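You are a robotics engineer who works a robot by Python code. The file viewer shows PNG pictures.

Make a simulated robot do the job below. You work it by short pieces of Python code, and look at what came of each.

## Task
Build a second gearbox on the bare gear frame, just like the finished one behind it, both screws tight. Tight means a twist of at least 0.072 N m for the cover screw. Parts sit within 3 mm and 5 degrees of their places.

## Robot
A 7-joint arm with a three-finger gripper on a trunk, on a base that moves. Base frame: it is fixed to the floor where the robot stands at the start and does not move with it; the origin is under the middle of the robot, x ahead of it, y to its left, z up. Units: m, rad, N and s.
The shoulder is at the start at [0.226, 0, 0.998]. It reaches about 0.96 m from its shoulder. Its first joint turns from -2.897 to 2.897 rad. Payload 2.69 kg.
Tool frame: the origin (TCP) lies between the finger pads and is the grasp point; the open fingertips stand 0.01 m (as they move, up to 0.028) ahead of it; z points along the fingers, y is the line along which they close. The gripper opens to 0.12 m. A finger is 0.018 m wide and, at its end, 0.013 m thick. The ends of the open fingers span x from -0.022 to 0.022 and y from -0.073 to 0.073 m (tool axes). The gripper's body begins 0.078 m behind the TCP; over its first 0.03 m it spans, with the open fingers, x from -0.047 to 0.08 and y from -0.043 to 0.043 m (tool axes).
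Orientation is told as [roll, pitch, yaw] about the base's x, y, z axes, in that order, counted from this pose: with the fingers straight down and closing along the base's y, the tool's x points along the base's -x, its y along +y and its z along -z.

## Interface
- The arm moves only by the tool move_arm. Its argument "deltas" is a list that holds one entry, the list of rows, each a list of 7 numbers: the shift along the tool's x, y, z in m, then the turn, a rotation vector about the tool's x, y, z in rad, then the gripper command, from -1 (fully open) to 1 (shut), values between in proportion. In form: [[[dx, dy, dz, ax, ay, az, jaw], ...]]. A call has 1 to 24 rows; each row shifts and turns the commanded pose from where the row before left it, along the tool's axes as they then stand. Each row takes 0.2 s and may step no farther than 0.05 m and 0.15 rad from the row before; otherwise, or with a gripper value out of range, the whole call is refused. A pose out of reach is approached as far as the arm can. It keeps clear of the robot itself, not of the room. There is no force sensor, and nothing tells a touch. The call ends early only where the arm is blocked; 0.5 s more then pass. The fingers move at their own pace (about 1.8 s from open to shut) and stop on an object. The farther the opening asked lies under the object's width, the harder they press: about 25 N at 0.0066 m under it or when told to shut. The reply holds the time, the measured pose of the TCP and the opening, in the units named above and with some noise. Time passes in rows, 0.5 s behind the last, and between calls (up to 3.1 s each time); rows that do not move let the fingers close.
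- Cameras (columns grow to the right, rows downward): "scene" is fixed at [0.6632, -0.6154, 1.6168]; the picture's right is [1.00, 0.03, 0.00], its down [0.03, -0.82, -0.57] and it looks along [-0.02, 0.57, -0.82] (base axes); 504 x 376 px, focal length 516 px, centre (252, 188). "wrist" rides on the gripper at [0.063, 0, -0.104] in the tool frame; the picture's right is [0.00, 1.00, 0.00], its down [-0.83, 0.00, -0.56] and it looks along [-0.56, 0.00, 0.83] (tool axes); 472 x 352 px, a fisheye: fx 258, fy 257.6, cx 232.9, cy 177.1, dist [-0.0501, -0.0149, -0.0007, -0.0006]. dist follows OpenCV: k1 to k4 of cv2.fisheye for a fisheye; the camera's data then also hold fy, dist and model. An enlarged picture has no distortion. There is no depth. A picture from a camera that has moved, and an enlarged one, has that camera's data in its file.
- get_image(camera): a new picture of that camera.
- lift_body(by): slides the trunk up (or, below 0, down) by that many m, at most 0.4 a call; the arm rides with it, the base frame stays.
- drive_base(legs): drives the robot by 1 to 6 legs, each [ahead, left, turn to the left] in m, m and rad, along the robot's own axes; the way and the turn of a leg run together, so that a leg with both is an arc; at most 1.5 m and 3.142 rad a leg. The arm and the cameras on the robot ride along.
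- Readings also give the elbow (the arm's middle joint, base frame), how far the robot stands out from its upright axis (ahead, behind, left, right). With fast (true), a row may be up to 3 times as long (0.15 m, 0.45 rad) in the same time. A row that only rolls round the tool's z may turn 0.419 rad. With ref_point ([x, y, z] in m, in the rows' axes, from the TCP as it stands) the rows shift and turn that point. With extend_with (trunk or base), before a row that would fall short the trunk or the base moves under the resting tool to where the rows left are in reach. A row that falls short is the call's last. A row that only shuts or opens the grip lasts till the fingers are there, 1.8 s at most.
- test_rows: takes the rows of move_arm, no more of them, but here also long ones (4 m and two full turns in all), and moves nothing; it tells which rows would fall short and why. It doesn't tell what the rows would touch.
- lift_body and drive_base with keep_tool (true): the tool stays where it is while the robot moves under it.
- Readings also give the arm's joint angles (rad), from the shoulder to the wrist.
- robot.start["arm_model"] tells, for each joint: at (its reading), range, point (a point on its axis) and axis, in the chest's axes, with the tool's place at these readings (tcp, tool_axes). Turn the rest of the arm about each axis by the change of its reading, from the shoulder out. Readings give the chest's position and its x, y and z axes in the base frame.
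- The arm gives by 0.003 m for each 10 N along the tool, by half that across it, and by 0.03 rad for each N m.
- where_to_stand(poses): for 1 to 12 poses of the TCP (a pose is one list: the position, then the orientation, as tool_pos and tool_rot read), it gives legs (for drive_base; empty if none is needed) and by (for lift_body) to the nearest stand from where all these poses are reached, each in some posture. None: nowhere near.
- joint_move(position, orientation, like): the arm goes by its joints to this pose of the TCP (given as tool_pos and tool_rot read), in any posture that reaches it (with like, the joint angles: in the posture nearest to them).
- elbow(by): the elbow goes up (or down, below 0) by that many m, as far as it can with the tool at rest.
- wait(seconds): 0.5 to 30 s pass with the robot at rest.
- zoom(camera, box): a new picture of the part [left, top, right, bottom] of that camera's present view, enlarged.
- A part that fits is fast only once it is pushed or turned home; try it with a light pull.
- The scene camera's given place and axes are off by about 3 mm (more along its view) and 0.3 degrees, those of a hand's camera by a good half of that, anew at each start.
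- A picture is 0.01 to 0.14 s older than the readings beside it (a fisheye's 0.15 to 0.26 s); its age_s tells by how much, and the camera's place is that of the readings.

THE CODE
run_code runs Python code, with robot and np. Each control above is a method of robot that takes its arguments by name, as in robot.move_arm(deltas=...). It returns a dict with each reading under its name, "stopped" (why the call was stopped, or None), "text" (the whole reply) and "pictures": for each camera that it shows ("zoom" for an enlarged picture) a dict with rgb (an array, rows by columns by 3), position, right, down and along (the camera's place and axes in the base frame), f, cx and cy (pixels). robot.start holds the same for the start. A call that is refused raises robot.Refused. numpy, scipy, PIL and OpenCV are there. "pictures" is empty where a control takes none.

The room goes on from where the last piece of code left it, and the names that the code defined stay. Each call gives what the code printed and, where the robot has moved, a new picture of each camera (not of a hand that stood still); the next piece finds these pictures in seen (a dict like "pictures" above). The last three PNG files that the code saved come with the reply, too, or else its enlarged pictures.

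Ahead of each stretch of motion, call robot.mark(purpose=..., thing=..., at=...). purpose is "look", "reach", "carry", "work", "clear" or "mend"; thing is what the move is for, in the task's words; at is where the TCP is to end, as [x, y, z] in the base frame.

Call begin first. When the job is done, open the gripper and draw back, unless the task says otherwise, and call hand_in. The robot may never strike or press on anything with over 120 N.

Request:
begin()

```text
The code runs in /workdir/runs/start0.
t: 0.0
tool_pos: [0.3989, -0.2652, 1.0637]
tool_rot: [-0.001, 0.001, 0.001]
opening: 0.1201
joint angles: [-0.195, 1.981, 0.908, 2.044, 0.867, 1.897, 1.03]
elbow: [0.5475, 0.0352, 1.1612]
trunk travel left (down, up): [-0.575, 0.038]
robot x, y, heading: [-0.0015, -0.0009, -0.001]
stands out: [0.624, 0.306, 0.306, 0.346]
chest position: [0.1254, 0.0001, 0.9973]
chest axes: [[1.0, 0.0, 0.0], [0.0, 1.0, 0.0], [0.0, 0.0, 1.0]]
at 0 s; pictures: scene, wrist
```

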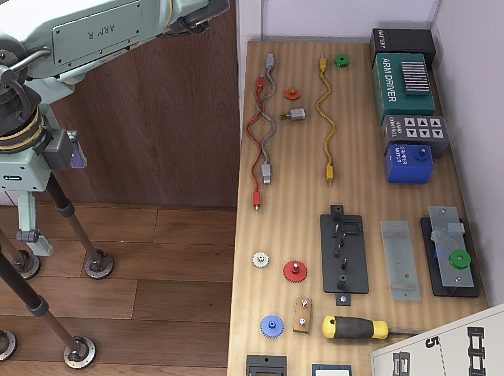

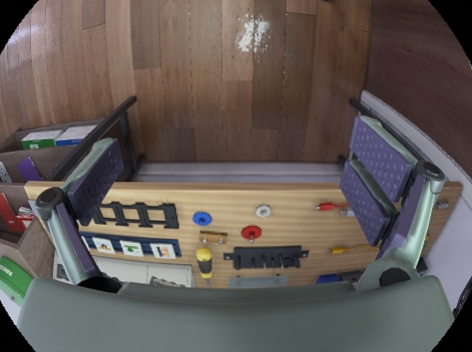

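```python
import numpy as np, cv2
from PIL import Image
print(robot.start.keys())
for k,v in robot.start.items():
    if k!='pictures': print(k, v)
for c,p in robot.start['pictures'].items():
    print(c,{k:(v if k!='rgb' else v.shape) for k,v in p.items()})
def sv(p,name,s=1):
    im=Image.fromarray(p['rgb'])
    if s!=1: im=im.resize((int(im.width*s),int(im.height*s)),Image.LANCZOS)
    im.save(name)
z1=robot.zoom(camera='scene',box=[400,195,504,305])
print(z1['text'])
p=z1['pictures']['zoom']; print({k:(v if k!='rgb' else v.shape) for k,v in p.items()})
sv(p,'a.png',2)
z2=robot.zoom(camera='scene',box=[300,195,430,315]); sv(z2['pictures']['zoom'],'b.png',2)
z3=robot.zoom(camera='scene',box=[240,240,400,360]); sv(z3['pictures']['zoom'],'c.png',2)
```

```text
dict_keys(['stopped', 'text', 't', 'tool_pos', 'tool_rot', 'opening', 'joint angles', 'elbow', 'trunk travel left (down, up)', 'robot x, y, heading', 'stands out', 'chest position', 'chest axes', 'pictures', 'arm_model'])
stopped None
text t: 0.0
tool_pos: [0.3989, -0.2652, 1.0637]
tool_rot: [-0.001, 0.001, 0.001]
opening: 0.1201
joint angles: [-0.195, 1.981, 0.908, 2.044, 0.867, 1.897, 1.03]
elbow: [0.5475, 0.0352, 1.1612]
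trunk travel left (down, up): [-0.575, 0.038]
robot x, y, heading: [-0.0015, -0.0009, -0.001]
stands out: [0.624, 0.306, 0.306, 0.346]
chest position: [0.1254, 0.0001, 0.9973]
chest axes: [[1.0, 0.0, 0.0], [0.0, 1.0, 0.0], [0.0, 0.0, 1.0]]
t 0.0
tool_pos [0.3989, -0.2652, 1.0637]
tool_rot [-0.001, 0.001, 0.001]
opening 0.1201
joint angles [-0.195, 1.981, 0.908, 2.044, 0.867, 1.897, 1.03]
elbow [0.5475, 0.0352, 1.1612]
trunk travel left (down, up) [-0.575, 0.038]
robot x, y, heading [-0.0015, -0.0009, -0.001]
stands out [0.624, 0.306, 0.306, 0.346]
chest position [0.1254, 0.0001, 0.9973]
chest axes [[1.0, 0.0, 0.0], [0.0, 1.0, 0.0], [0.0, 0.0, 1.0]]
arm_model {'at': [-0.19618, 1.98095, 0.90775, 2.04413, 0.86795, 1.897, 1.03062], 'range': [[-2.86234, 2.86234], [-1.15192, 2.16421], [-2.56563, 2.56563], [0.03491, 2.56563], [-2.86234, 2.86234], [-2.00713, 2.00713], [-3.00197, 3.00197]], 'point': [[0.1, 0.0, 0.1], [0.1, 0.0, 0.0], [0.1971, 0.0193, 0.0431], [0.4207, 0.0354, 0.1635], [0.3914, -0.0657, 0.222], [0.2721, -0.2646, 0.3005], [0.2721, -0.2646, 0.2305]], 'axis': [[0.0, 0.0, -1.0], [0.1949, -0.9808, 0.0], [0.8995, 0.1788, 0.3987], [0.4282, -0.5424, -0.7228], [-0.4875, -0.8121, 0.3206], [0.8574, -0.5147, -0.0001], [-0.0002, -0.0001, -1.0]], 'slides': [False, False, False, False, False, False, False], 'tcp': [0.2721, -0.2646, 0.0651], 'tool_axes': [[-1.0, 0.0004, 0.0002], [0.0004, 1.0, -0.0001], [-0.0002, -0.0001, -1.0]]}
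scene {'position': array([ 0.6632, -0.6154,  1.6168]), 'right': array([0.9994, 0.0335, 0.    ]), 'down': array([ 0.0275, -0.8224, -0.5683]), 'along': array([-0.019 ,  0.568 , -0.8228]), 'f': 516.5, 'cx': 252.0, 'cy': 188.0, 'age_s': 0.042, 'rgb': (376, 504, 3)}
wrist {'position': array([ 0.3339, -0.2652,  1.1671]), 'right': array([-0.004 ,  1.    ,  0.0014]), 'down': array([0.8317, 0.0025, 0.5552]), 'along': array([ 0.5552,  0.0034, -0.8317]), 'f': 258.0, 'cx': 232.9, 'cy': 177.1, 'fy': 257.6, 'dist': array([-0.0501, -0.0149, -0.0007, -0.0006]), 'model': 'fisheye', 'age_s': 0.237, 'rgb': (352, 472, 3)}
3.42 times; it has an f, cx and cy of its own
{'position': array([ 0.6632, -0.6154,  1.6168]), 'right': array([0.9994, 0.0335, 0.    ]), 'down': array([ 0.0275, -0.8224, -0.5683]), 'along': array([-0.019 ,  0.568 , -0.8228]), 'f': 1765.6, 'cx': -357.4, 'cy': -23.9, 'age_s': 0.042, 'rgb': (376, 504, 3)}
at 0 s; pictures: a.png, b.png, c.png
```

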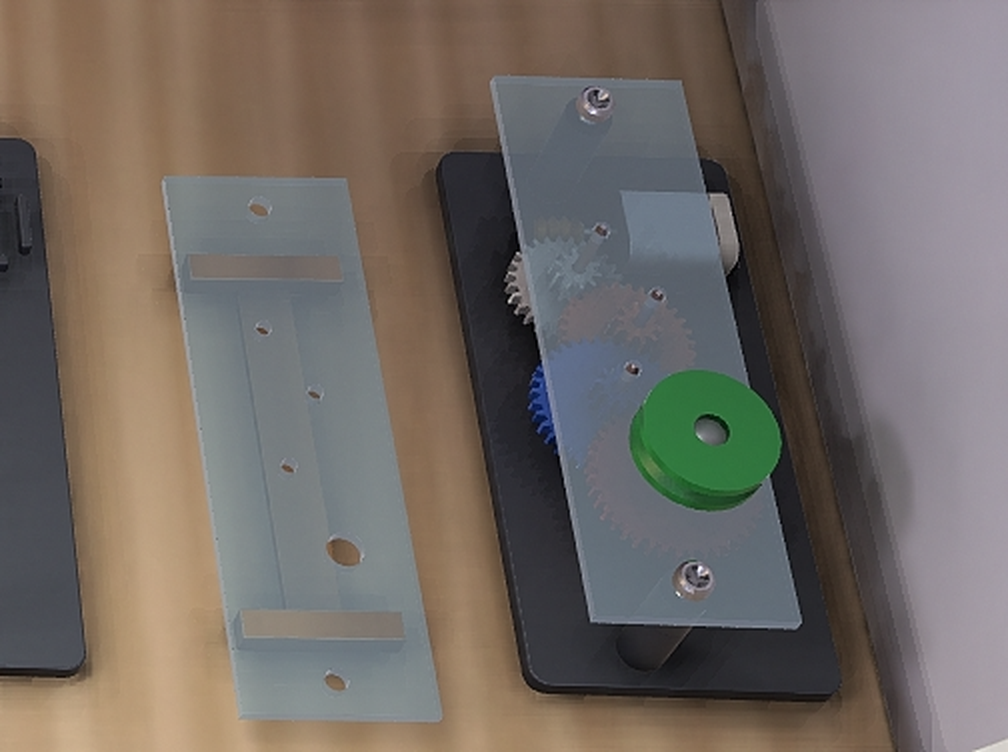

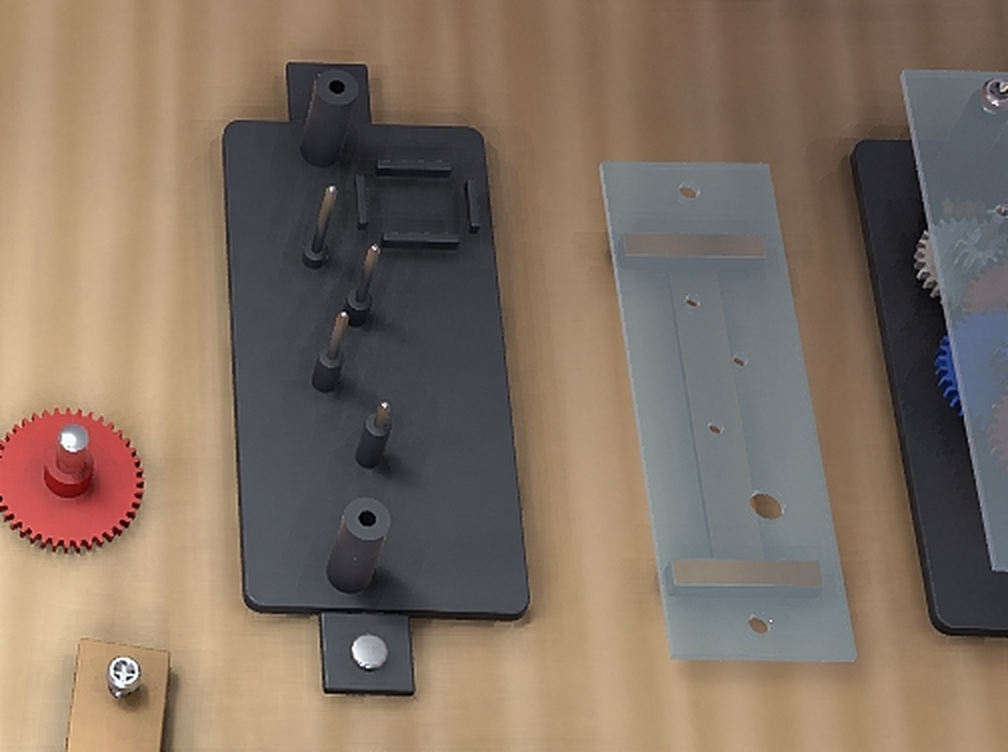

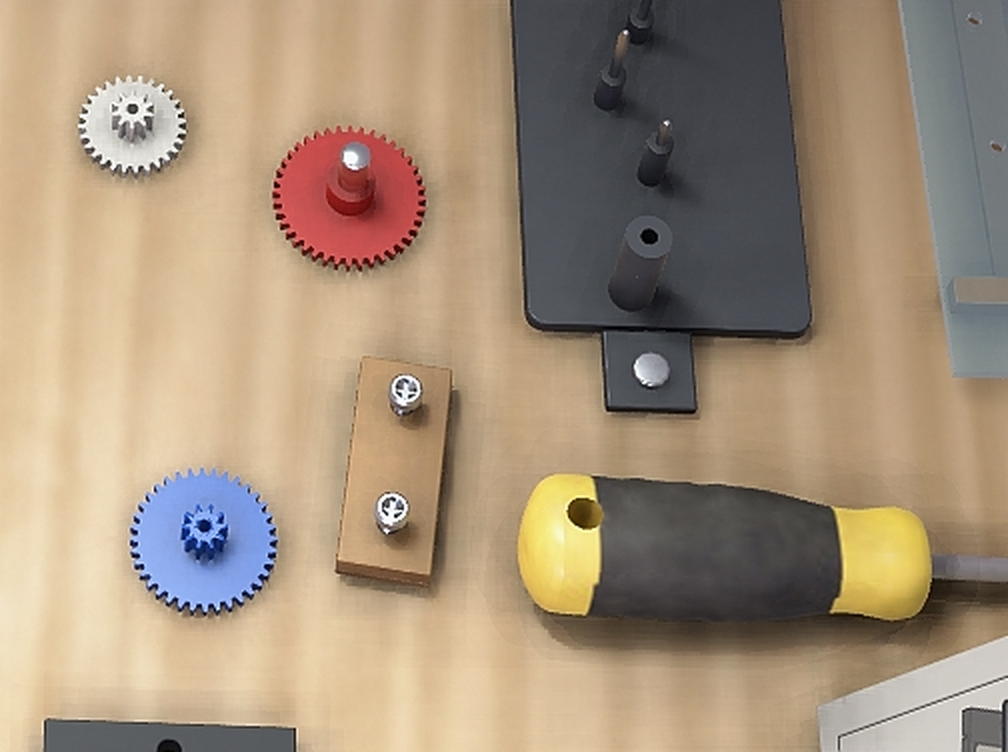

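```python
z1=robot.zoom(camera='scene',box=[250,40,370,130]); sv(z1['pictures']['zoom'],'a.png',2)
z2=robot.zoom(camera='scene',box=[360,290,504,376]); sv(z2['pictures']['zoom'],'b.png',2)
z3=robot.zoom(camera='wrist',box=[50,180,230,310]); sv(z3['pictures']['zoom'],'c.png',2)
print(z3['text'])
```

```text
1.71 times; it has an f, cx and cy of its own
at 0 s; pictures: a.png, b.png, c.png
```

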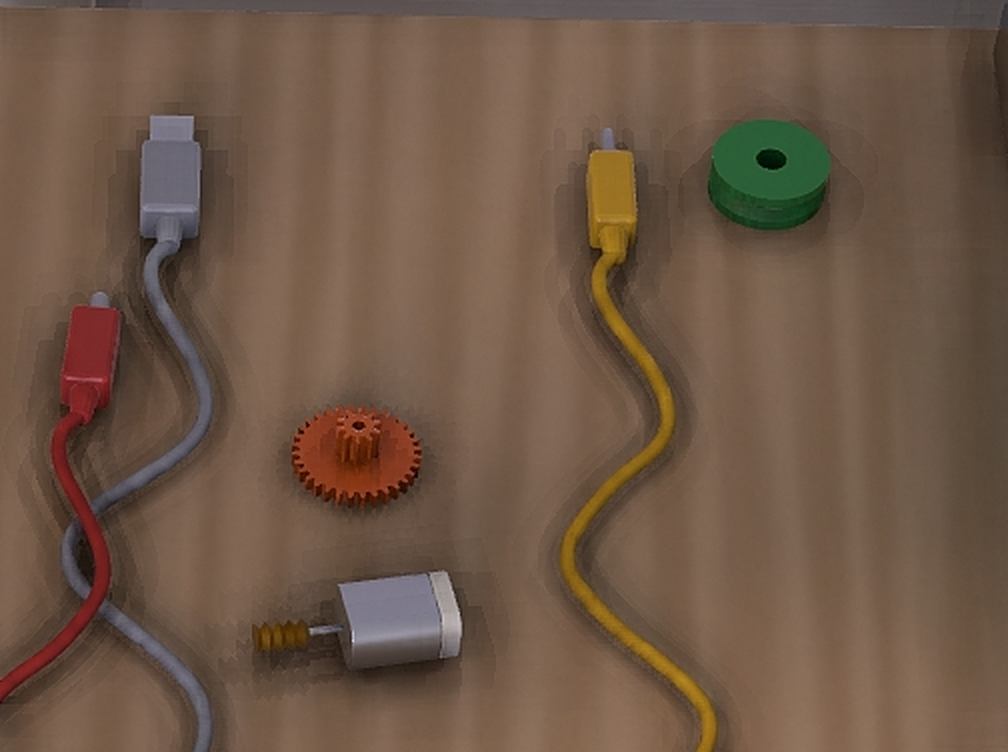

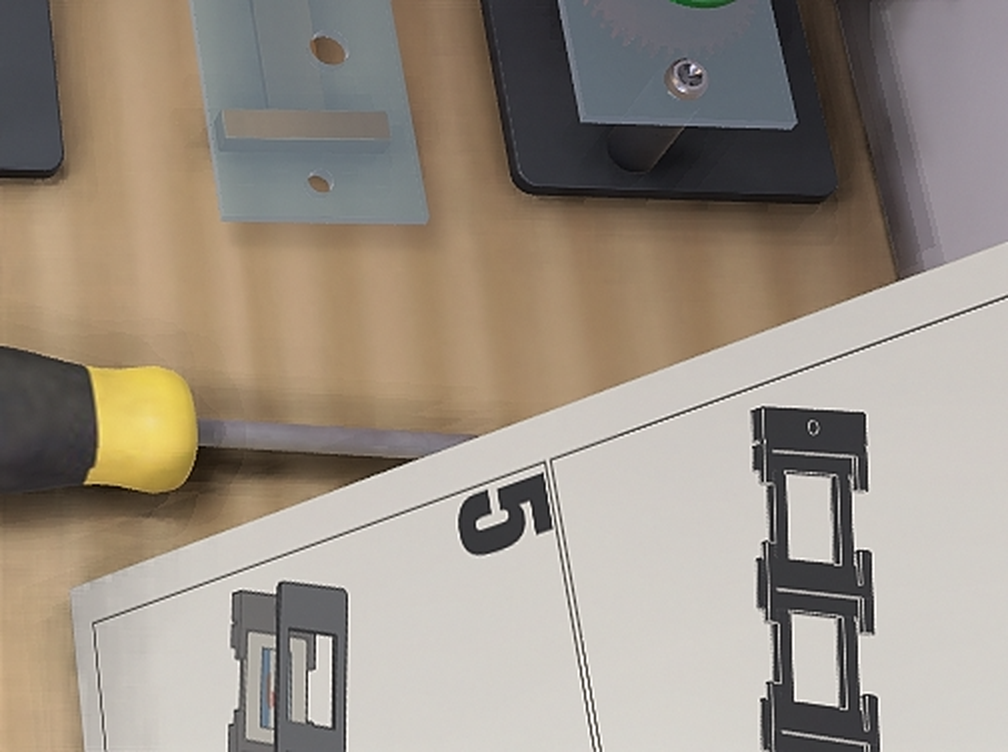

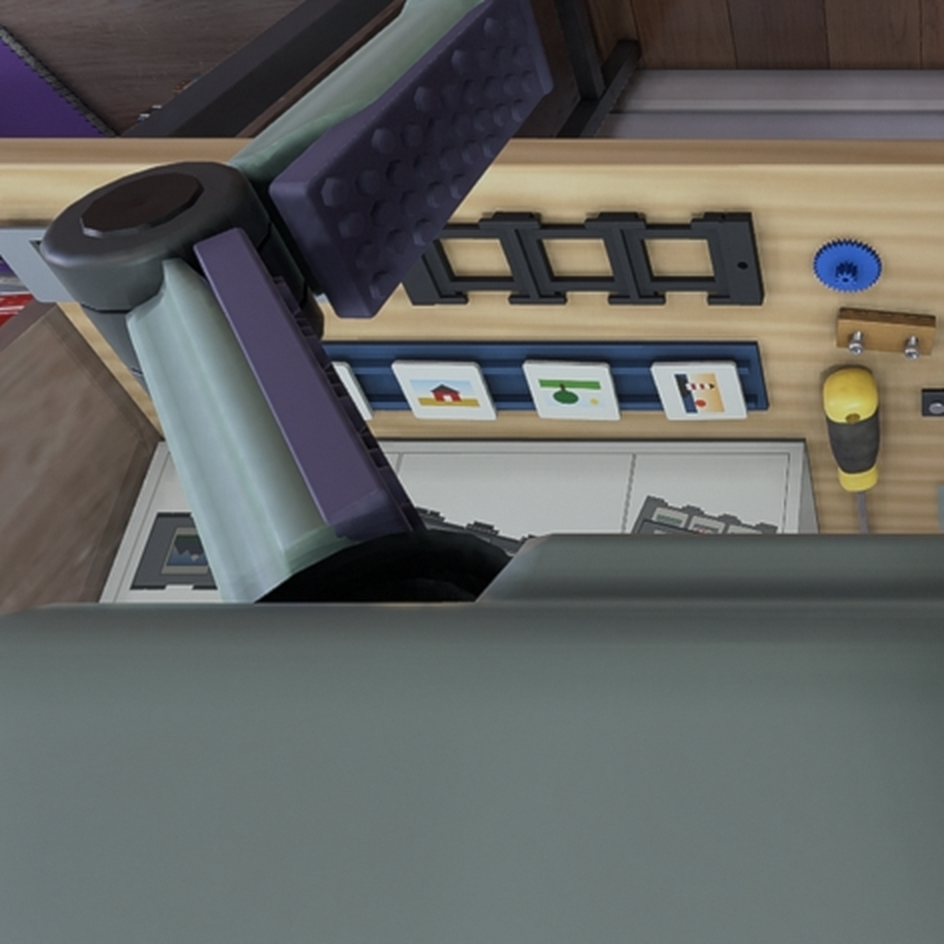

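```python
z1=robot.zoom(camera='scene',box=[415,200,485,262]); sv(z1['pictures']['zoom'],'a.png',2)
z2=robot.zoom(camera='scene',box=[415,235,485,297]); sv(z2['pictures']['zoom'],'b.png',2)
z3=robot.zoom(camera='wrist',box=[180,190,330,300]); sv(z3['pictures']['zoom'],'c.png',2)
```

```text
at 0 s; pictures: a.png, b.png, c.png
```

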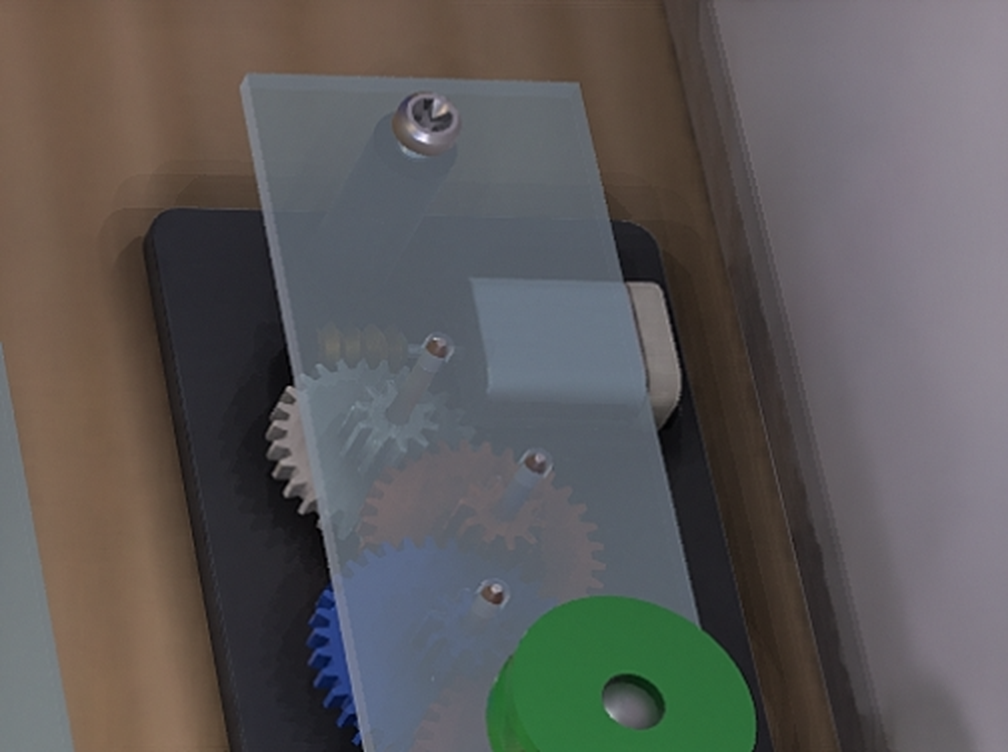

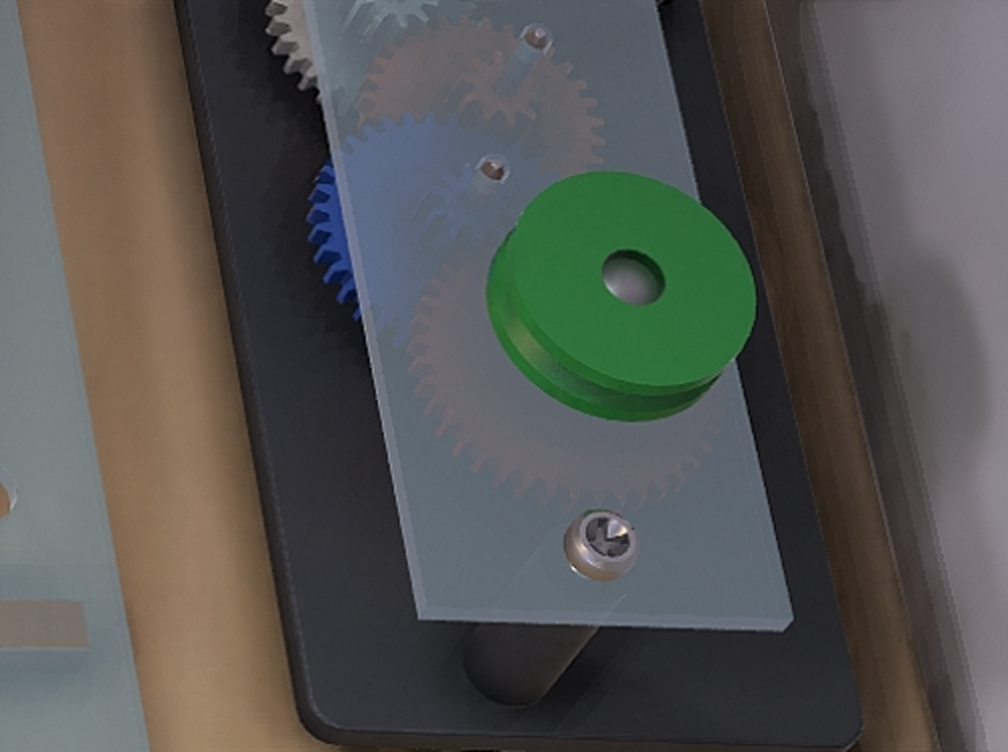

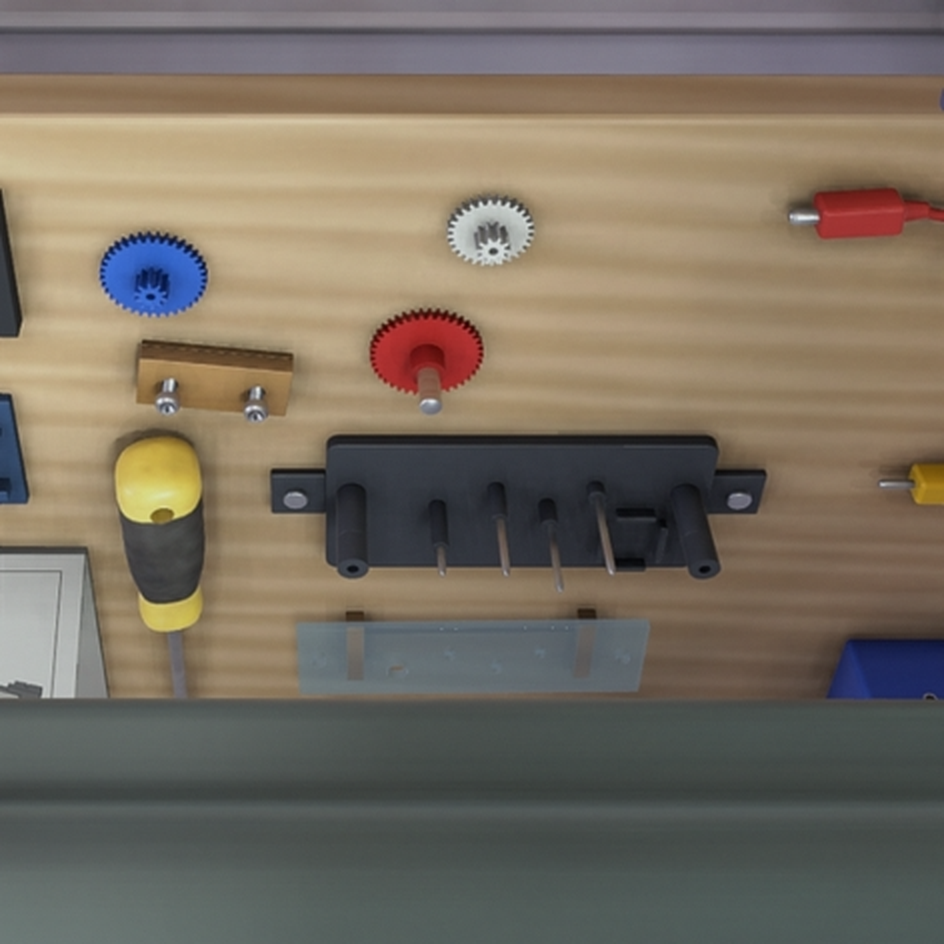

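```python
from scipy.spatial.transform import Rotation as Rot
from scipy.optimize import least_squares
np.set_printoptions(precision=4,suppress=True)
def ray(p,u,v):
    if p.get('model')=='fisheye':
        K=np.array([[p['f'],0,p['cx']],[0,p['fy'],p['cy']],[0,0,1.]])
        x,y=cv2.fisheye.undistortPoints(np.array([[[u,v]]],float),K,np.array(p['dist']))[0,0]
    else:
        x=(u-p['cx'])/p['f']; y=(v-p['cy'])/p.get('fy',p['f'])
    d=np.array(p['along'])+x*np.array(p['right'])+y*np.array(p['down'])
    return np.array(p['position']),d/np.linalg.norm(d)
def proj(p,P):
    P=np.atleast_2d(P)-np.array(p['position'])
    M=np.array([p['right'],p['down'],p['along']])
    c=P@np.linalg.inv(M)
    if p.get('model')=='fisheye':
        r=np.hypot(c[:,0],c[:,1]); th=np.arctan2(r,c[:,2]); k=p['dist']
        td=th*(1+k[0]*th**2+k[1]*th**4+k[2]*th**6+k[3]*th**8)
        o=np.stack([p['cx']+p['f']*td*c[:,0]/r,p['cy']+p['fy']*td*c[:,1]/r],1)
    else:
        o=np.stack([p['cx']+p['f']*c[:,0]/c[:,2],p['cy']+p.get('fy',p['f'])*c[:,1]/c[:,2]],1)
    return o.squeeze()
def onz(p,u,v,z):
    o,d=ray(p,u,v); return o+d*(z-o[2])/d[2]
def tri(*obs):
    A=np.zeros((3,3));b=np.zeros(3);rs=[]
    for p,u,v in obs:
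        o,d=ray(p,u,v);M=np.eye(3)-np.outer(d,d);A+=M;b+=M@o;rs.append((o,M))
    X=np.linalg.solve(A,b)
    return X,[round(float(np.linalg.norm(M@(X-o))),4) for o,M in rs]
def zm(cam,box):
    return robot.zoom(camera=cam,box=[float(b) for b in box])['pictures']['zoom']
def info(p): return {k:(v if k!='rgb' else v.shape) for k,v in p.items()}
S_frame=zm('scene',[300,195,430,315]); S_parts=zm('scene',[240,240,400,360])
W0=zm('wrist',[180,190,330,300]); print(info(W0)); print(info(S_frame))
h=lambda p,u,v:(p,u/2-0.25,v/2-0.25)
for n,a,b in [('post+',(S_frame,337,86),(W0,704,568)),('post-',(S_frame,367,518),(W0,352,568)),
  ('pin1',(S_frame,331,187),(W0,612,572)),('pin2',(S_frame,375,246),(W0,560,589)),('pin3',(S_frame,343,314),(W0,507,573)),('pin4',(S_frame,385,404),(W0,443,573)),
  ('rivet',(S_frame,369,651),(W0,294,499)),('white',(S_parts,132,108),(W0,493,251)),('blue',(S_parts,204,525),(W0,150,296)),('red',(S_parts,355,155),(W0,430,406)),
  ('s1',(S_parts,406,388),(W0,256,412)),('s2',(S_parts,392,507),(W0,167,405)),
  ('tab',(S_frame,325,692),(W0,272,470)),('tab2',(S_frame,413,693),(W0,273,514)),
  ('cov1',(S_frame,602,163),(W0,649,620)),('cov2',(S_frame,671,658),(W0,298,622)),('cov3',(S_frame,856,660),(W0,301,692)),('cov4',(S_frame,770,165),(W0,640,690))]:
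    print(n,*tri(h(*a),h(*b)))
```

```text
{'position': array([ 0.3339, -0.2652,  1.1671]), 'right': array([-0.004 ,  1.    ,  0.0014]), 'down': array([0.8317, 0.0025, 0.5552]), 'along': array([ 0.5552,  0.0034, -0.8317]), 'f': 700.9, 'cx': 161.0, 'cy': 21.2, 'age_s': 0.237, 'rgb': (472, 472, 3)}
{'position': array([ 0.6632, -0.6154,  1.6168]), 'right': array([0.9994, 0.0335, 0.    ]), 'down': array([ 0.0275, -0.8224, -0.5683]), 'along': array([-0.019 ,  0.568 , -0.8228]), 'f': 1618.4, 'cx': -102.1, 'cy': -21.9, 'age_s': 0.042, 'rgb': (376, 504, 3)}
post+ [ 0.8013 -0.1148  0.8314] [0.0014, 0.0014]
post- [ 0.8004 -0.2501  0.8325] [0.0017, 0.0017]
pin1 [ 0.7966 -0.1517  0.8367] [0.0015, 0.0015]
pin2 [ 0.8076 -0.1702  0.8365] [0.0016, 0.0016]
pin3 [ 0.7974 -0.1915  0.8366] [0.0014, 0.0014]
pin4 [ 0.8083 -0.2146  0.829 ] [0.0016, 0.0016]
rivet [ 0.8044 -0.2727  0.7976] [0.002, 0.002]
white [ 0.6638 -0.2028  0.8041] [0.0018, 0.0018]
blue [ 0.6847 -0.3225  0.8052] [0.0022, 0.0022]
red [ 0.7246 -0.2228  0.8196] [0.0018, 0.0018]
s1 [ 0.7373 -0.286   0.8115] [0.0021, 0.0021]
s2 [ 0.7328 -0.3187  0.8122] [0.0021, 0.0021]
tab [ 0.7929 -0.282   0.7921] [0.0015, 0.0015]
tab2 [ 0.8161 -0.2822  0.7952] [0.0011, 0.0011]
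cov1 [ 0.8831 -0.1185  0.7989] [0.0017, 0.0017]
cov2 [ 0.8849 -0.272   0.7988] [0.0014, 0.0014]
cov3 [ 0.9336 -0.2713  0.8012] [0.0009, 0.0009]
cov4 [ 0.9321 -0.1174  0.8008] [0.0006, 0.0006]
at 0 s; pictures: 011_zoom.png, 012_zoom.png, 013_zoom.png
```

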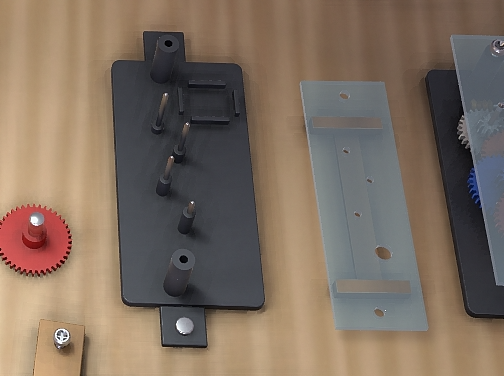

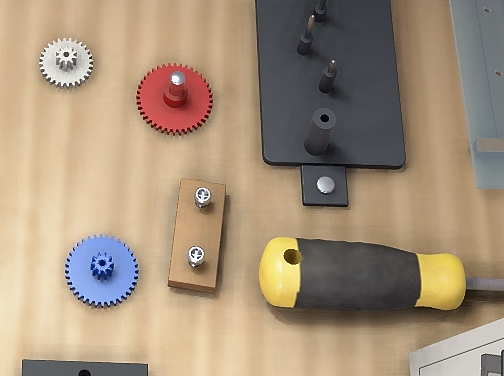

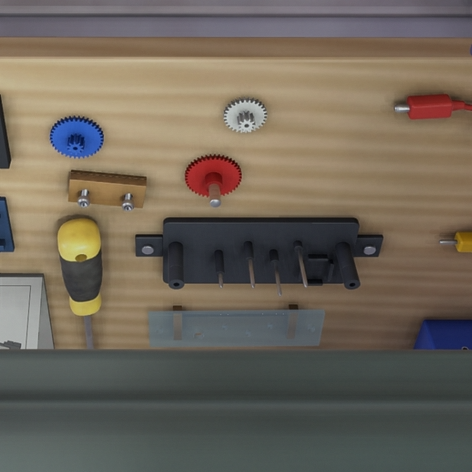

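```python
z1=zm('scene',[0,140,130,270]); sv(z1,'a.png',2)
z2=zm('wrist',[320,100,460,290]); sv(z2,'b.png',2)
z3=zm('wrist',[20,120,160,300]); sv(z3,'c.png',2)
Wl0=z3;Wr0=z2;Sg0=z1
print(info(z2),info(z3))
```

```text
{'position': array([ 0.3339, -0.2652,  1.1671]), 'right': array([-0.004 ,  1.    ,  0.0014]), 'down': array([0.8317, 0.0025, 0.5552]), 'along': array([ 0.5552,  0.0034, -0.8317]), 'f': 362.0, 'cx': -122.1, 'cy': 179.1, 'age_s': 0.237, 'rgb': (472, 472, 3)} {'position': array([ 0.3339, -0.2652,  1.1671]), 'right': array([-0.004 ,  1.    ,  0.0014]), 'down': array([0.8317, 0.0025, 0.5552]), 'along': array([ 0.5552,  0.0034, -0.8317]), 'f': 409.5, 'cx': 588.1, 'cy': 133.7, 'age_s': 0.237, 'rgb': (472, 472, 3)}
at 0 s; pictures: a.png, b.png, c.png
```

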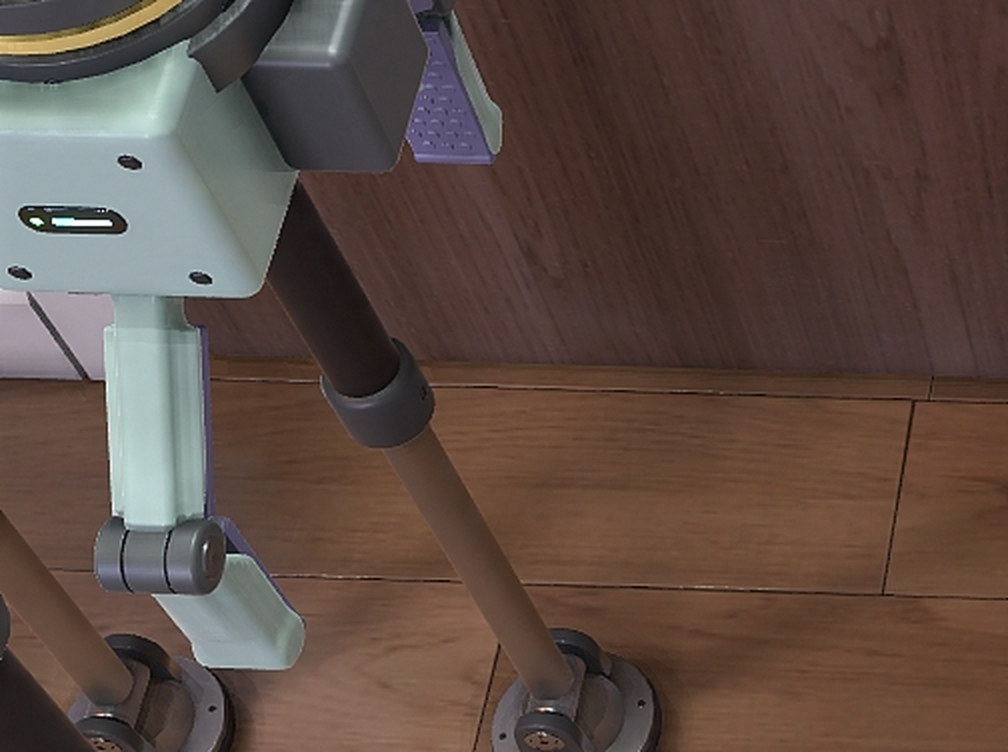

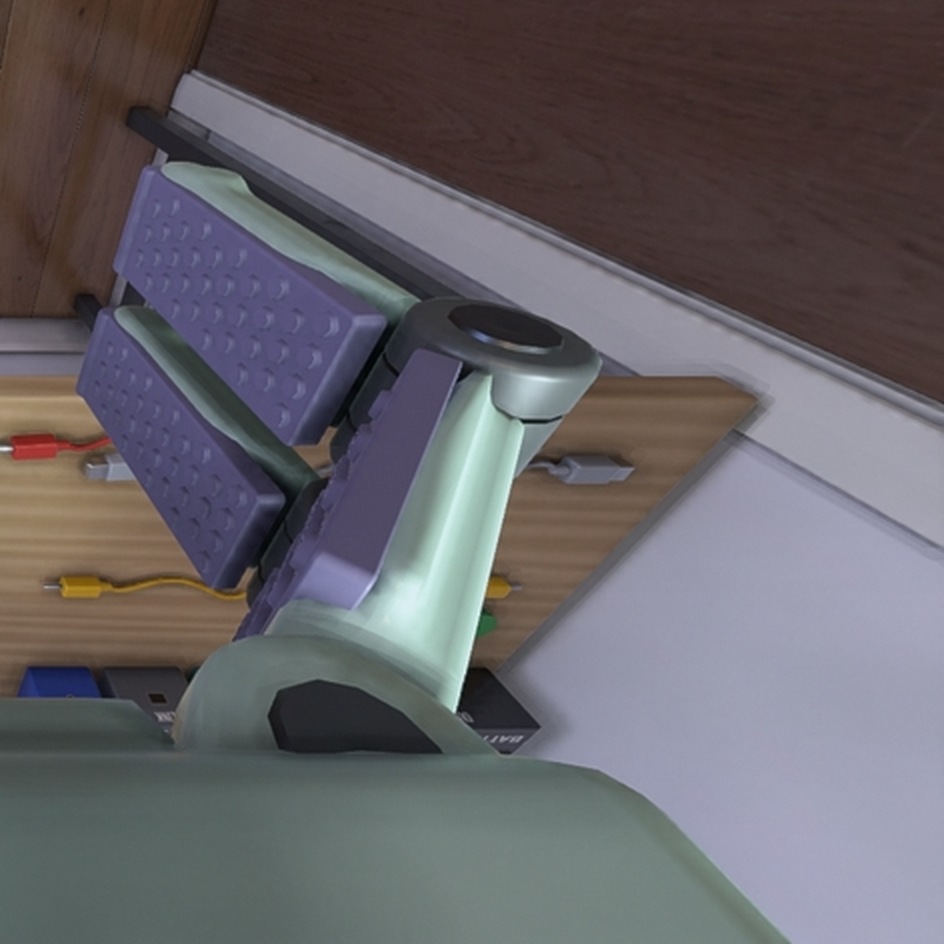

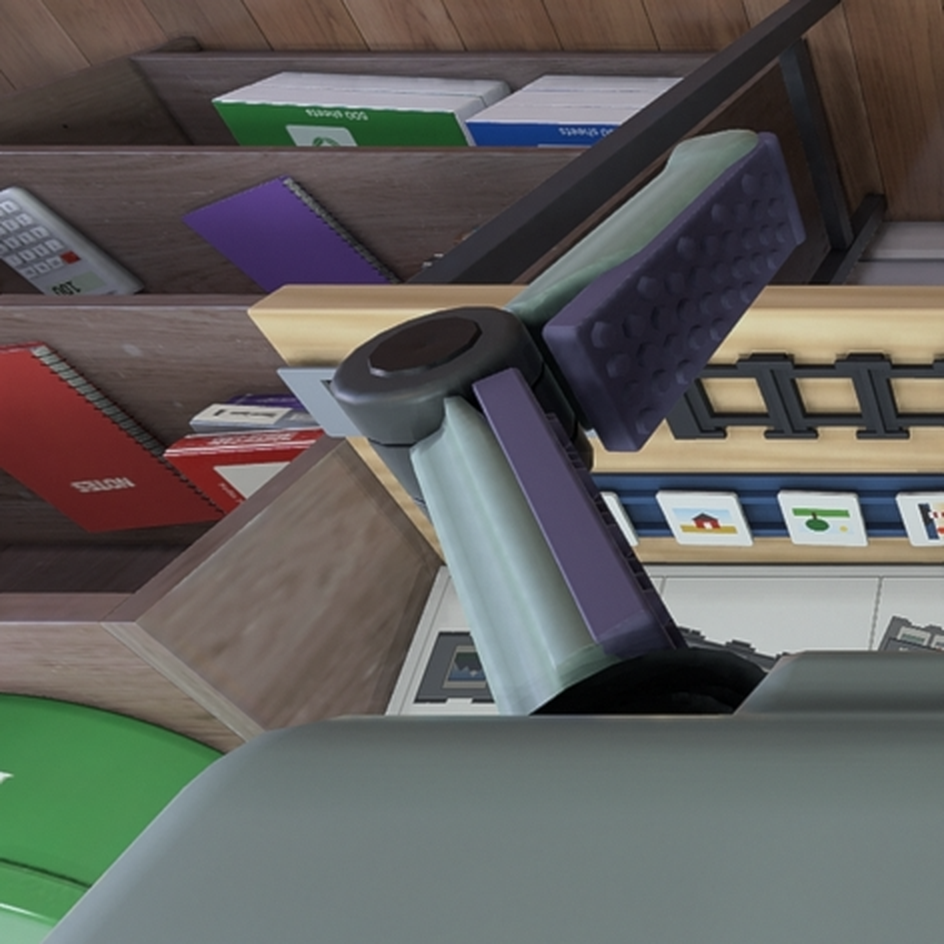

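```python
S_scr=zm('scene',[280,290,340,340]); sv(S_scr,'a.png',2)
S_seat=zm('scene',[315,200,385,255]); sv(S_seat,'b.png',2)
S_mot=zm('scene',[265,80,325,130]); sv(S_mot,'c.png',2)
```

```text
at 0 s; pictures: a.png, b.png, c.png
```

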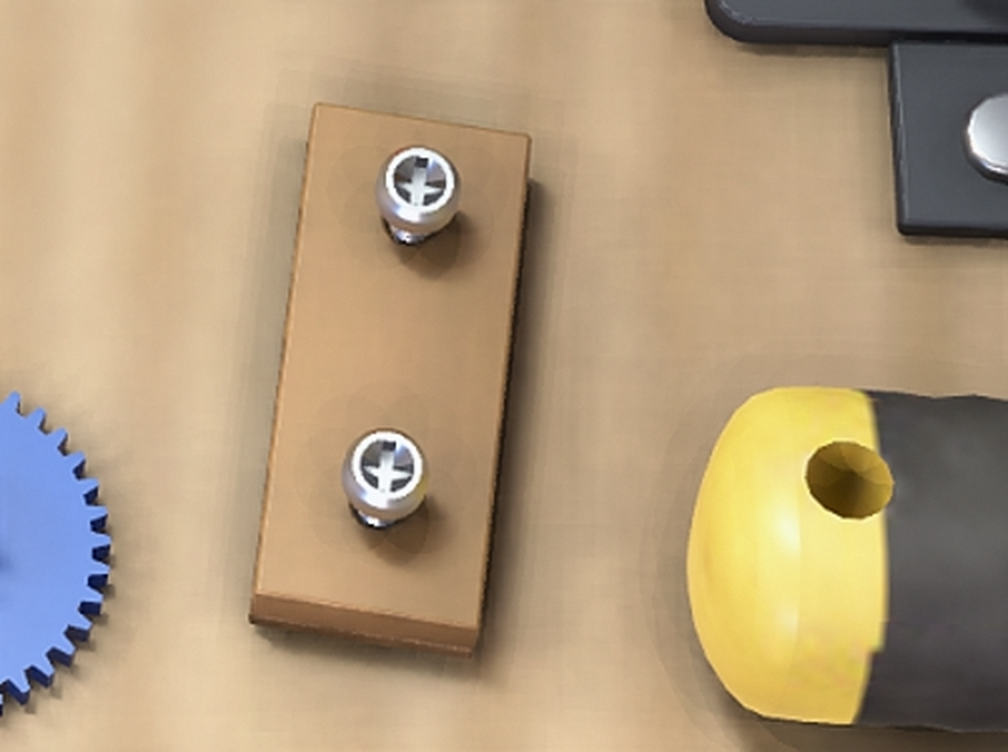

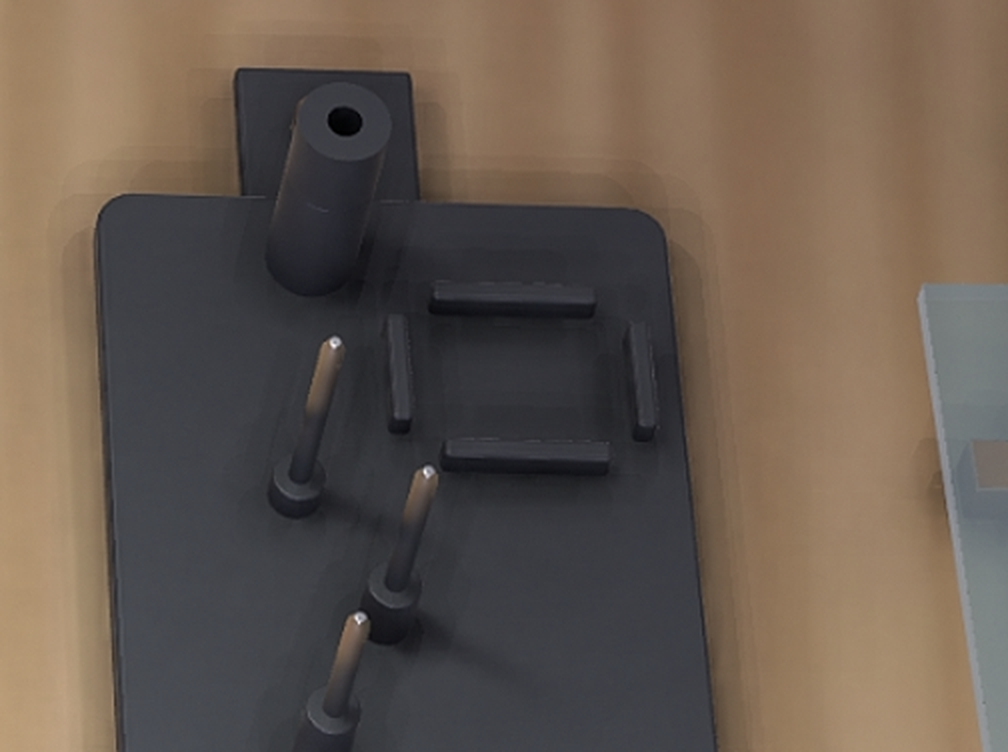

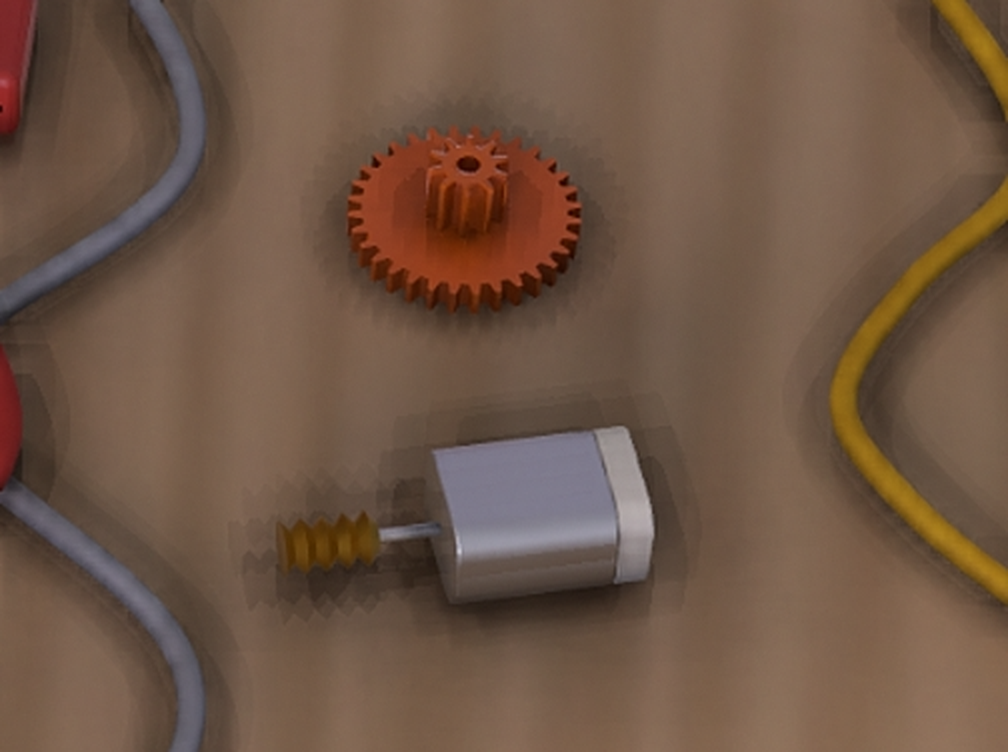

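```python
R0=np.diag([-1.,1,-1])
def Rof(rpy): return Rot.from_euler('xyz',rpy).as_matrix()@R0
def rpyof(R): return Rot.from_matrix(R@R0.T).as_euler('xyz')
st=robot.start
Rt=Rof(st['tool_rot']); Pt=np.array(st['tool_pos'])
w=st['pictures']['wrist']
print('cam in tool',Rt.T@(w['position']-Pt),Rt.T@w['right'],Rt.T@w['down'],Rt.T@w['along'])
CAMp=np.array([0.063,0,-0.104])
def toolcam(p):
    q=dict(p); q['position']=CAMp; q['right']=np.array([0,1.,0]); q['down']=np.array([-0.8317,0,-0.5552]); q['along']=np.array([-0.5552,0,0.8317]); return q
def ony(p,u,v,y):
    o,d=ray(p,u,v); return o+d*(y-o[1])/d[1]
for uv in [(147,168),(114,272),(388,322),(300,443),(103,310),(77,393),(285,497),(220,590)]:
    print(ony(*h(toolcam(Wr0),*uv),0.06))
for uv in [(775,135),(805,238),(570,328),(638,450)]:
    print(ony(*h(toolcam(Wl0),*uv),-0.06))
zt=0.791
print('orange',onz(*h(S_mot,468,163),zt+0.014),onz(*h(S_mot,348,213),zt+0.003),onz(*h(S_mot,582,213),zt+0.003),onz(*h(S_mot,427,165),zt+0.014),onz(*h(S_mot,508,165),zt+0.014),onz(*h(S_mot,456,163),zt+0.014))
print('motor',[onz(*h(S_mot,*uv),zt+0.015) for uv in [(433,452),(626,427),(458,548),(652,527)]],onz(*h(S_mot,280,548),zt+.0075),onz(*h(S_mot,440,530),zt+.0075))
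print('seat',[onz(*h(S_seat,*uv),0.80) for uv in [(434,292),(596,296),(446,438),(610,441),(408,315),(413,416),(630,322),(637,424)]])
print('screw',[onz(*h(S_scr,*uv),0.81) for uv in [(375,190),(462,190)]])
print('gears',[np.linalg.norm(onz(*h(S_parts,*a),zt+.003)-onz(*h(S_parts,*b),zt+.003)) for a,b in [((79,123),(187,123)),((131,540),(278,540)),((273,195),(427,195))]])
print('driver',[onz(*h(S_parts,*uv),zt+.017) for uv in [(518,545),(932,565),(640,478),(640,620)]])
```

```text
cam in tool [ 0.0651 -0.     -0.1033] [ 0.003   1.     -0.0024] [-0.8311  0.0011 -0.556 ] [-0.556   0.0037  0.8311]
[0.0256 0.06   0.0047]
[0.0077 0.06   0.0051]
[ 0.0277  0.06   -0.0449]
[ 0.0109  0.06   -0.0427]
[0.0004 0.06   0.0049]
[-0.0175  0.06    0.0051]
[ 0.0043  0.06   -0.0444]
[-0.0139  0.06   -0.0427]
[ 0.0116 -0.06    0.0088]
[-0.0064 -0.06    0.0086]
[ 0.0131 -0.06   -0.0399]
[-0.0045 -0.06   -0.0394]
orange [0.7248 0.2072 0.805 ] [0.7079 0.2075 0.794 ] [0.7423 0.2086 0.794 ] [0.7188 0.2066 0.805 ] [0.7307 0.207  0.805 ] [0.7231 0.2072 0.805 ]
motor [array([0.7192, 0.1488, 0.806 ]), array([0.7466, 0.1545, 0.806 ]), array([0.7225, 0.1306, 0.806 ]), array([0.7498, 0.1355, 0.806 ])] [0.6979 0.1367 0.7985] [0.7205 0.1409 0.7985]
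seat [array([ 0.8176, -0.1203,  0.8   ]), array([ 0.8393, -0.1202,  0.8   ]), array([ 0.8176, -0.1428,  0.8   ]), array([ 0.8393, -0.1426,  0.8   ]), array([ 0.8138, -0.124 ,  0.8   ]), array([ 0.8135, -0.1396,  0.8   ]), array([ 0.8435, -0.1241,  0.8   ]), array([ 0.8431, -0.1398,  0.8   ])]
screw [array([ 0.7335, -0.2849,  0.81  ]), array([ 0.743 , -0.2845,  0.81  ])]
gears [np.float64(0.030451925948982075), np.float64(0.03833513160813874), np.float64(0.04282172549819108)]
driver [array([ 0.7661, -0.3241,  0.808 ]), array([ 0.8715, -0.3258,  0.808 ]), array([ 0.7985, -0.3052,  0.808 ]), array([ 0.7961, -0.3425,  0.808 ])]
at 0 s; pictures: none, as the robot has not moved
```

```python
AM=robot.start['arm_model']
def fk(q,chest):
    T=np.eye(4)
    for i in range(7):
        a=np.array(AM['axis'][i]);a/=np.linalg.norm(a);p=np.array(AM['point'][i])
        Ri=Rot.from_rotvec(a*(q[i]-AM['at'][i])).as_matrix();Ti=np.eye(4);Ti[:3,:3]=Ri;Ti[:3,3]=p-Ri@p
        T=T@Ti
        if i==2: el=T[:3,:3]@np.array(AM['point'][3])+T[:3,3]
    P=T[:3,:3]@np.array(AM['tcp'])+T[:3,3]+chest
    R=T[:3,:3]@np.array(AM['tool_axes']).T
    return P,R,el+chest
lo,hi=np.array(AM['range']).T
def ik(P,R,chest,q0,w=1e-3):
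    def r(q):
        p,Rq,_=fk(q,chest); return np.r_[p-P,0.3*Rot.from_matrix(Rq@R.T).as_rotvec(),w*(q-q0)]
    s=least_squares(r,np.clip(q0,lo+1e-3,hi-1e-3),bounds=(lo,hi)); return s.x,np.linalg.norm(s.fun[:6])
d=np.pi/180
poses=[[0.735,0.142,0.825,0,0,0.2],[0.8285,-0.131,0.83,0,0,0],[0.664,-0.203,0.825,0,0,-1.0],[0.685,-0.322,0.825,0,0,1.57],[0.908,-0.195,0.825,0,0,-1.57],[0.908,-0.195,0.92,0,0,-1.57],[0.82,0.31,0.825,0,0,-1.57],[0.8,-0.25,1.02,0,0,0]]
print(robot.where_to_stand(poses=poses)['text'])
for ch in [np.array([0.1254,0,0.9973]),np.array([0.26,-0.05,0.9973])]:
    for p in poses:
        q,e=ik(np.array(p[:3]),Rof(p[3:]),ch,np.array(AM['at'])); print(p,q,round(e,4),fk(q,ch)[2])
S=robot.start['pictures']['scene']
for uv in [(100,265),(80,352),(25,262),(3,345)]: print(onz(S,*uv,0.02))
for uv in [(247,41),(228,370),(436,45),(490,310)]: print(onz(S,*uv,0.791))
print(onz(S,341,59,0.802))
```

```text
legs: [[0.15, 0.0, 0.0]]
by: 0.0
[0.735, 0.142, 0.825, 0, 0, 0.2] [-1.1139  1.6289  1.4634  1.6817  1.5009  1.6708  2.3673] 0.0 [0.4153 0.3068 1.022 ]
[0.8285, -0.131, 0.83, 0, 0, 0] [-0.426   1.6647  1.5128  1.2735  1.4978  1.6534  2.2884] 0.0 [0.5661 0.1159 1.0331]
[0.664, -0.203, 0.825, 0, 0, -1.0] [-0.4971  1.6235  1.4481  1.8588  1.485   1.6731  2.7723] 0.0 [0.5579 0.1405 1.0206]
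[0.685, -0.322, 0.825, 0, 0, 1.57] [-0.1677  1.7108  1.5536  1.5458  1.4313  1.5912  0.191 ] 0.0 [0.5827 0.0247 1.0482]
[0.908, -0.195, 0.825, 0, 0, -1.57] [-0.2614  2.1077  2.162   1.6728  1.571   0.8591  3.002 ] 0.1921 [0.5415 0.0542 1.1646]
[0.908, -0.195, 0.92, 0, 0, -1.57] [-0.3786  1.9846  1.7273  1.6262  1.571   1.2827  3.002 ] 0.2127 [0.5466 0.0902 1.1371]
[0.82, 0.31, 0.825, 0, 0, -1.57] [-1.0565  2.1642  2.5656  1.4301  2.8623 -0.6355  2.5372] 0.2022 [0.3971 0.2648 1.1741]
[0.8, -0.25, 1.02, 0, 0, 0] [-0.0759  1.9163  1.3843  0.9109  1.3988  1.9234  2.2434] 0.0 [ 0.5635 -0.0091  1.1254]
[0.735, 0.142, 0.825, 0, 0, 0.2] [-1.5026  1.5545  1.3883  2.078   1.4959  1.7381  2.3614] 0.0 [0.4191 0.3068 0.9979]
[0.8285, -0.131, 0.83, 0, 0, 0] [-0.7734  1.6327  1.4398  1.8852  1.471   1.6758  2.0206] 0.0 [0.6413 0.1758 1.0242]
[0.664, -0.203, 0.825, 0, 0, -1.0] [-0.6919  1.5504  1.3626  2.3395  1.4398  1.7343  2.4855] 0.0 [0.6593 0.1532 0.9973]
[0.685, -0.322, 0.825, 0, 0, 1.57] [-0.3545  1.7806  1.5222  2.0693  1.3634  1.5129 -0.1422] 0.0 [0.7021 0.039  1.074 ]
[0.908, -0.195, 0.825, 0, 0, -1.57] [-0.5357  1.9499  1.7626  1.9556  1.571   1.2635  3.002 ] 0.1408 [0.6674 0.0922 1.1243]
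[0.908, -0.195, 0.92, 0, 0, -1.57] [-0.4649  1.5875  1.1887  1.8263  1.5709  1.9552  3.002 ] 0.1513 [0.6962 0.082  1.0165]
[0.82, 0.31, 0.825, 0, 0, -1.57] [-1.2862  2.1642  2.5656  1.555   2.8623 -0.6168  2.7531] 0.2031 [0.4669 0.2469 1.1741]
[0.8, -0.25, 1.02, 0, 0, 0] [-0.4127  1.8294  1.1361  1.6187  1.267   1.9761  1.8154] 0.0 [0.6881 0.0588 1.1038]
[0.1195 0.1509 0.02  ]
[ 0.1171 -0.1447  0.02  ]
[-0.1391  0.1536  0.02  ]
[-0.1267 -0.1312  0.02  ]
[0.6176 0.3861 0.791 ]
[ 0.6182 -0.3921  0.791 ]
[1.072  0.3868 0.791 ]
[ 1.0498 -0.2796  0.791 ]
[0.8383 0.3171 0.802 ]
at 0 s; pictures: scene, wrist
```

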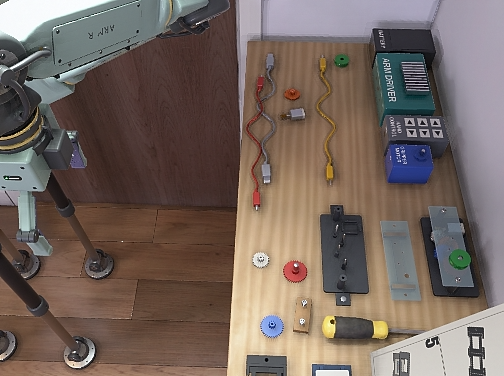

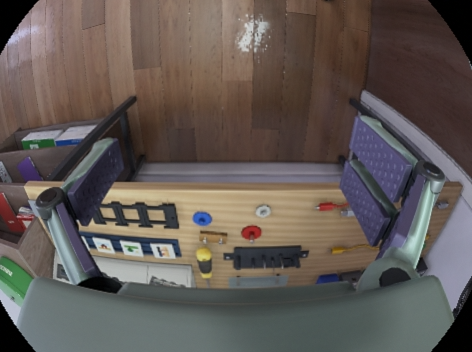

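```python
LOG=[]
def rd(r):
    LOG.append({k:v for k,v in r.items() if k!='pictures'})
    return np.array(r['tool_pos']),Rof(r['tool_rot'])
robot.mark(purpose='reach',thing='motor',at=[0.738,0.142,0.83])
r=robot.drive_base(legs=[[0.13,-0.12,0.0]])
print(r['text']); rd(r)
print(r['pictures'].keys())
```

```text
t: 1.8
tool_pos: [0.5286, -0.3796, 1.0629]
tool_rot: [0.0, 0.0, 0.004]
opening: 0.1201
joint angles: [-0.195, 1.981, 0.908, 2.044, 0.867, 1.897, 1.03]
elbow: [0.6759, -0.0807, 1.1583]
trunk travel left (down, up): [-0.575, 0.038]
robot x, y, heading: [0.1257, -0.1193, 0.003]
stands out: [0.625, 0.306, 0.306, 0.346]
chest position: [0.2547, -0.1174, 0.999]
chest axes: [[1.0, 0.0043, -0.0003], [-0.0043, 1.0, 0.0001], [0.0003, -0.0001, 1.0]]
dict_keys([])
at 2 s; pictures: scene, wrist
```

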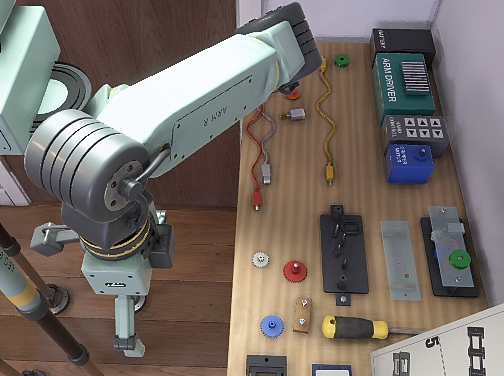

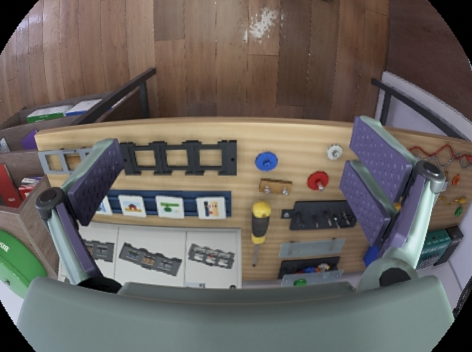

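```python
Sg1=zm('scene',[20,195,200,365]); sv(Sg1,'a.png',2)
W1a=zm('wrist',[235,185,315,275]); sv(W1a,'b.png',2)
W1b=zm('wrist',[270,190,365,290]); sv(W1b,'c.png',2)
W1=seen['wrist']
for i in range(6):
    r=robot.get_image(camera='wrist'); p=r['pictures']['wrist']; print(r['text'],p['position'],p['along'],p['right'],p['age_s'])
print(r.keys())
```

```text
taken [ 0.4651 -0.3826  1.1668] [ 0.5555  0.0042 -0.8315] [-0.0088  1.     -0.0009] 0.225
taken [ 0.4651 -0.3826  1.1668] [ 0.5555  0.0042 -0.8315] [-0.0088  1.     -0.0009] 0.225
taken [ 0.4651 -0.3826  1.1668] [ 0.5555  0.0042 -0.8315] [-0.0088  1.     -0.0009] 0.225
taken [ 0.4651 -0.3826  1.1668] [ 0.5555  0.0042 -0.8315] [-0.0088  1.     -0.0009] 0.225
taken [ 0.4651 -0.3826  1.1668] [ 0.5555  0.0042 -0.8315] [-0.0088  1.     -0.0009] 0.225
taken [ 0.4651 -0.3826  1.1668] [ 0.5555  0.0042 -0.8315] [-0.0088  1.     -0.0009] 0.225
dict_keys(['stopped', 'text', 'taken', 'pictures'])
at 2 s; pictures: a.png, b.png, c.png
```

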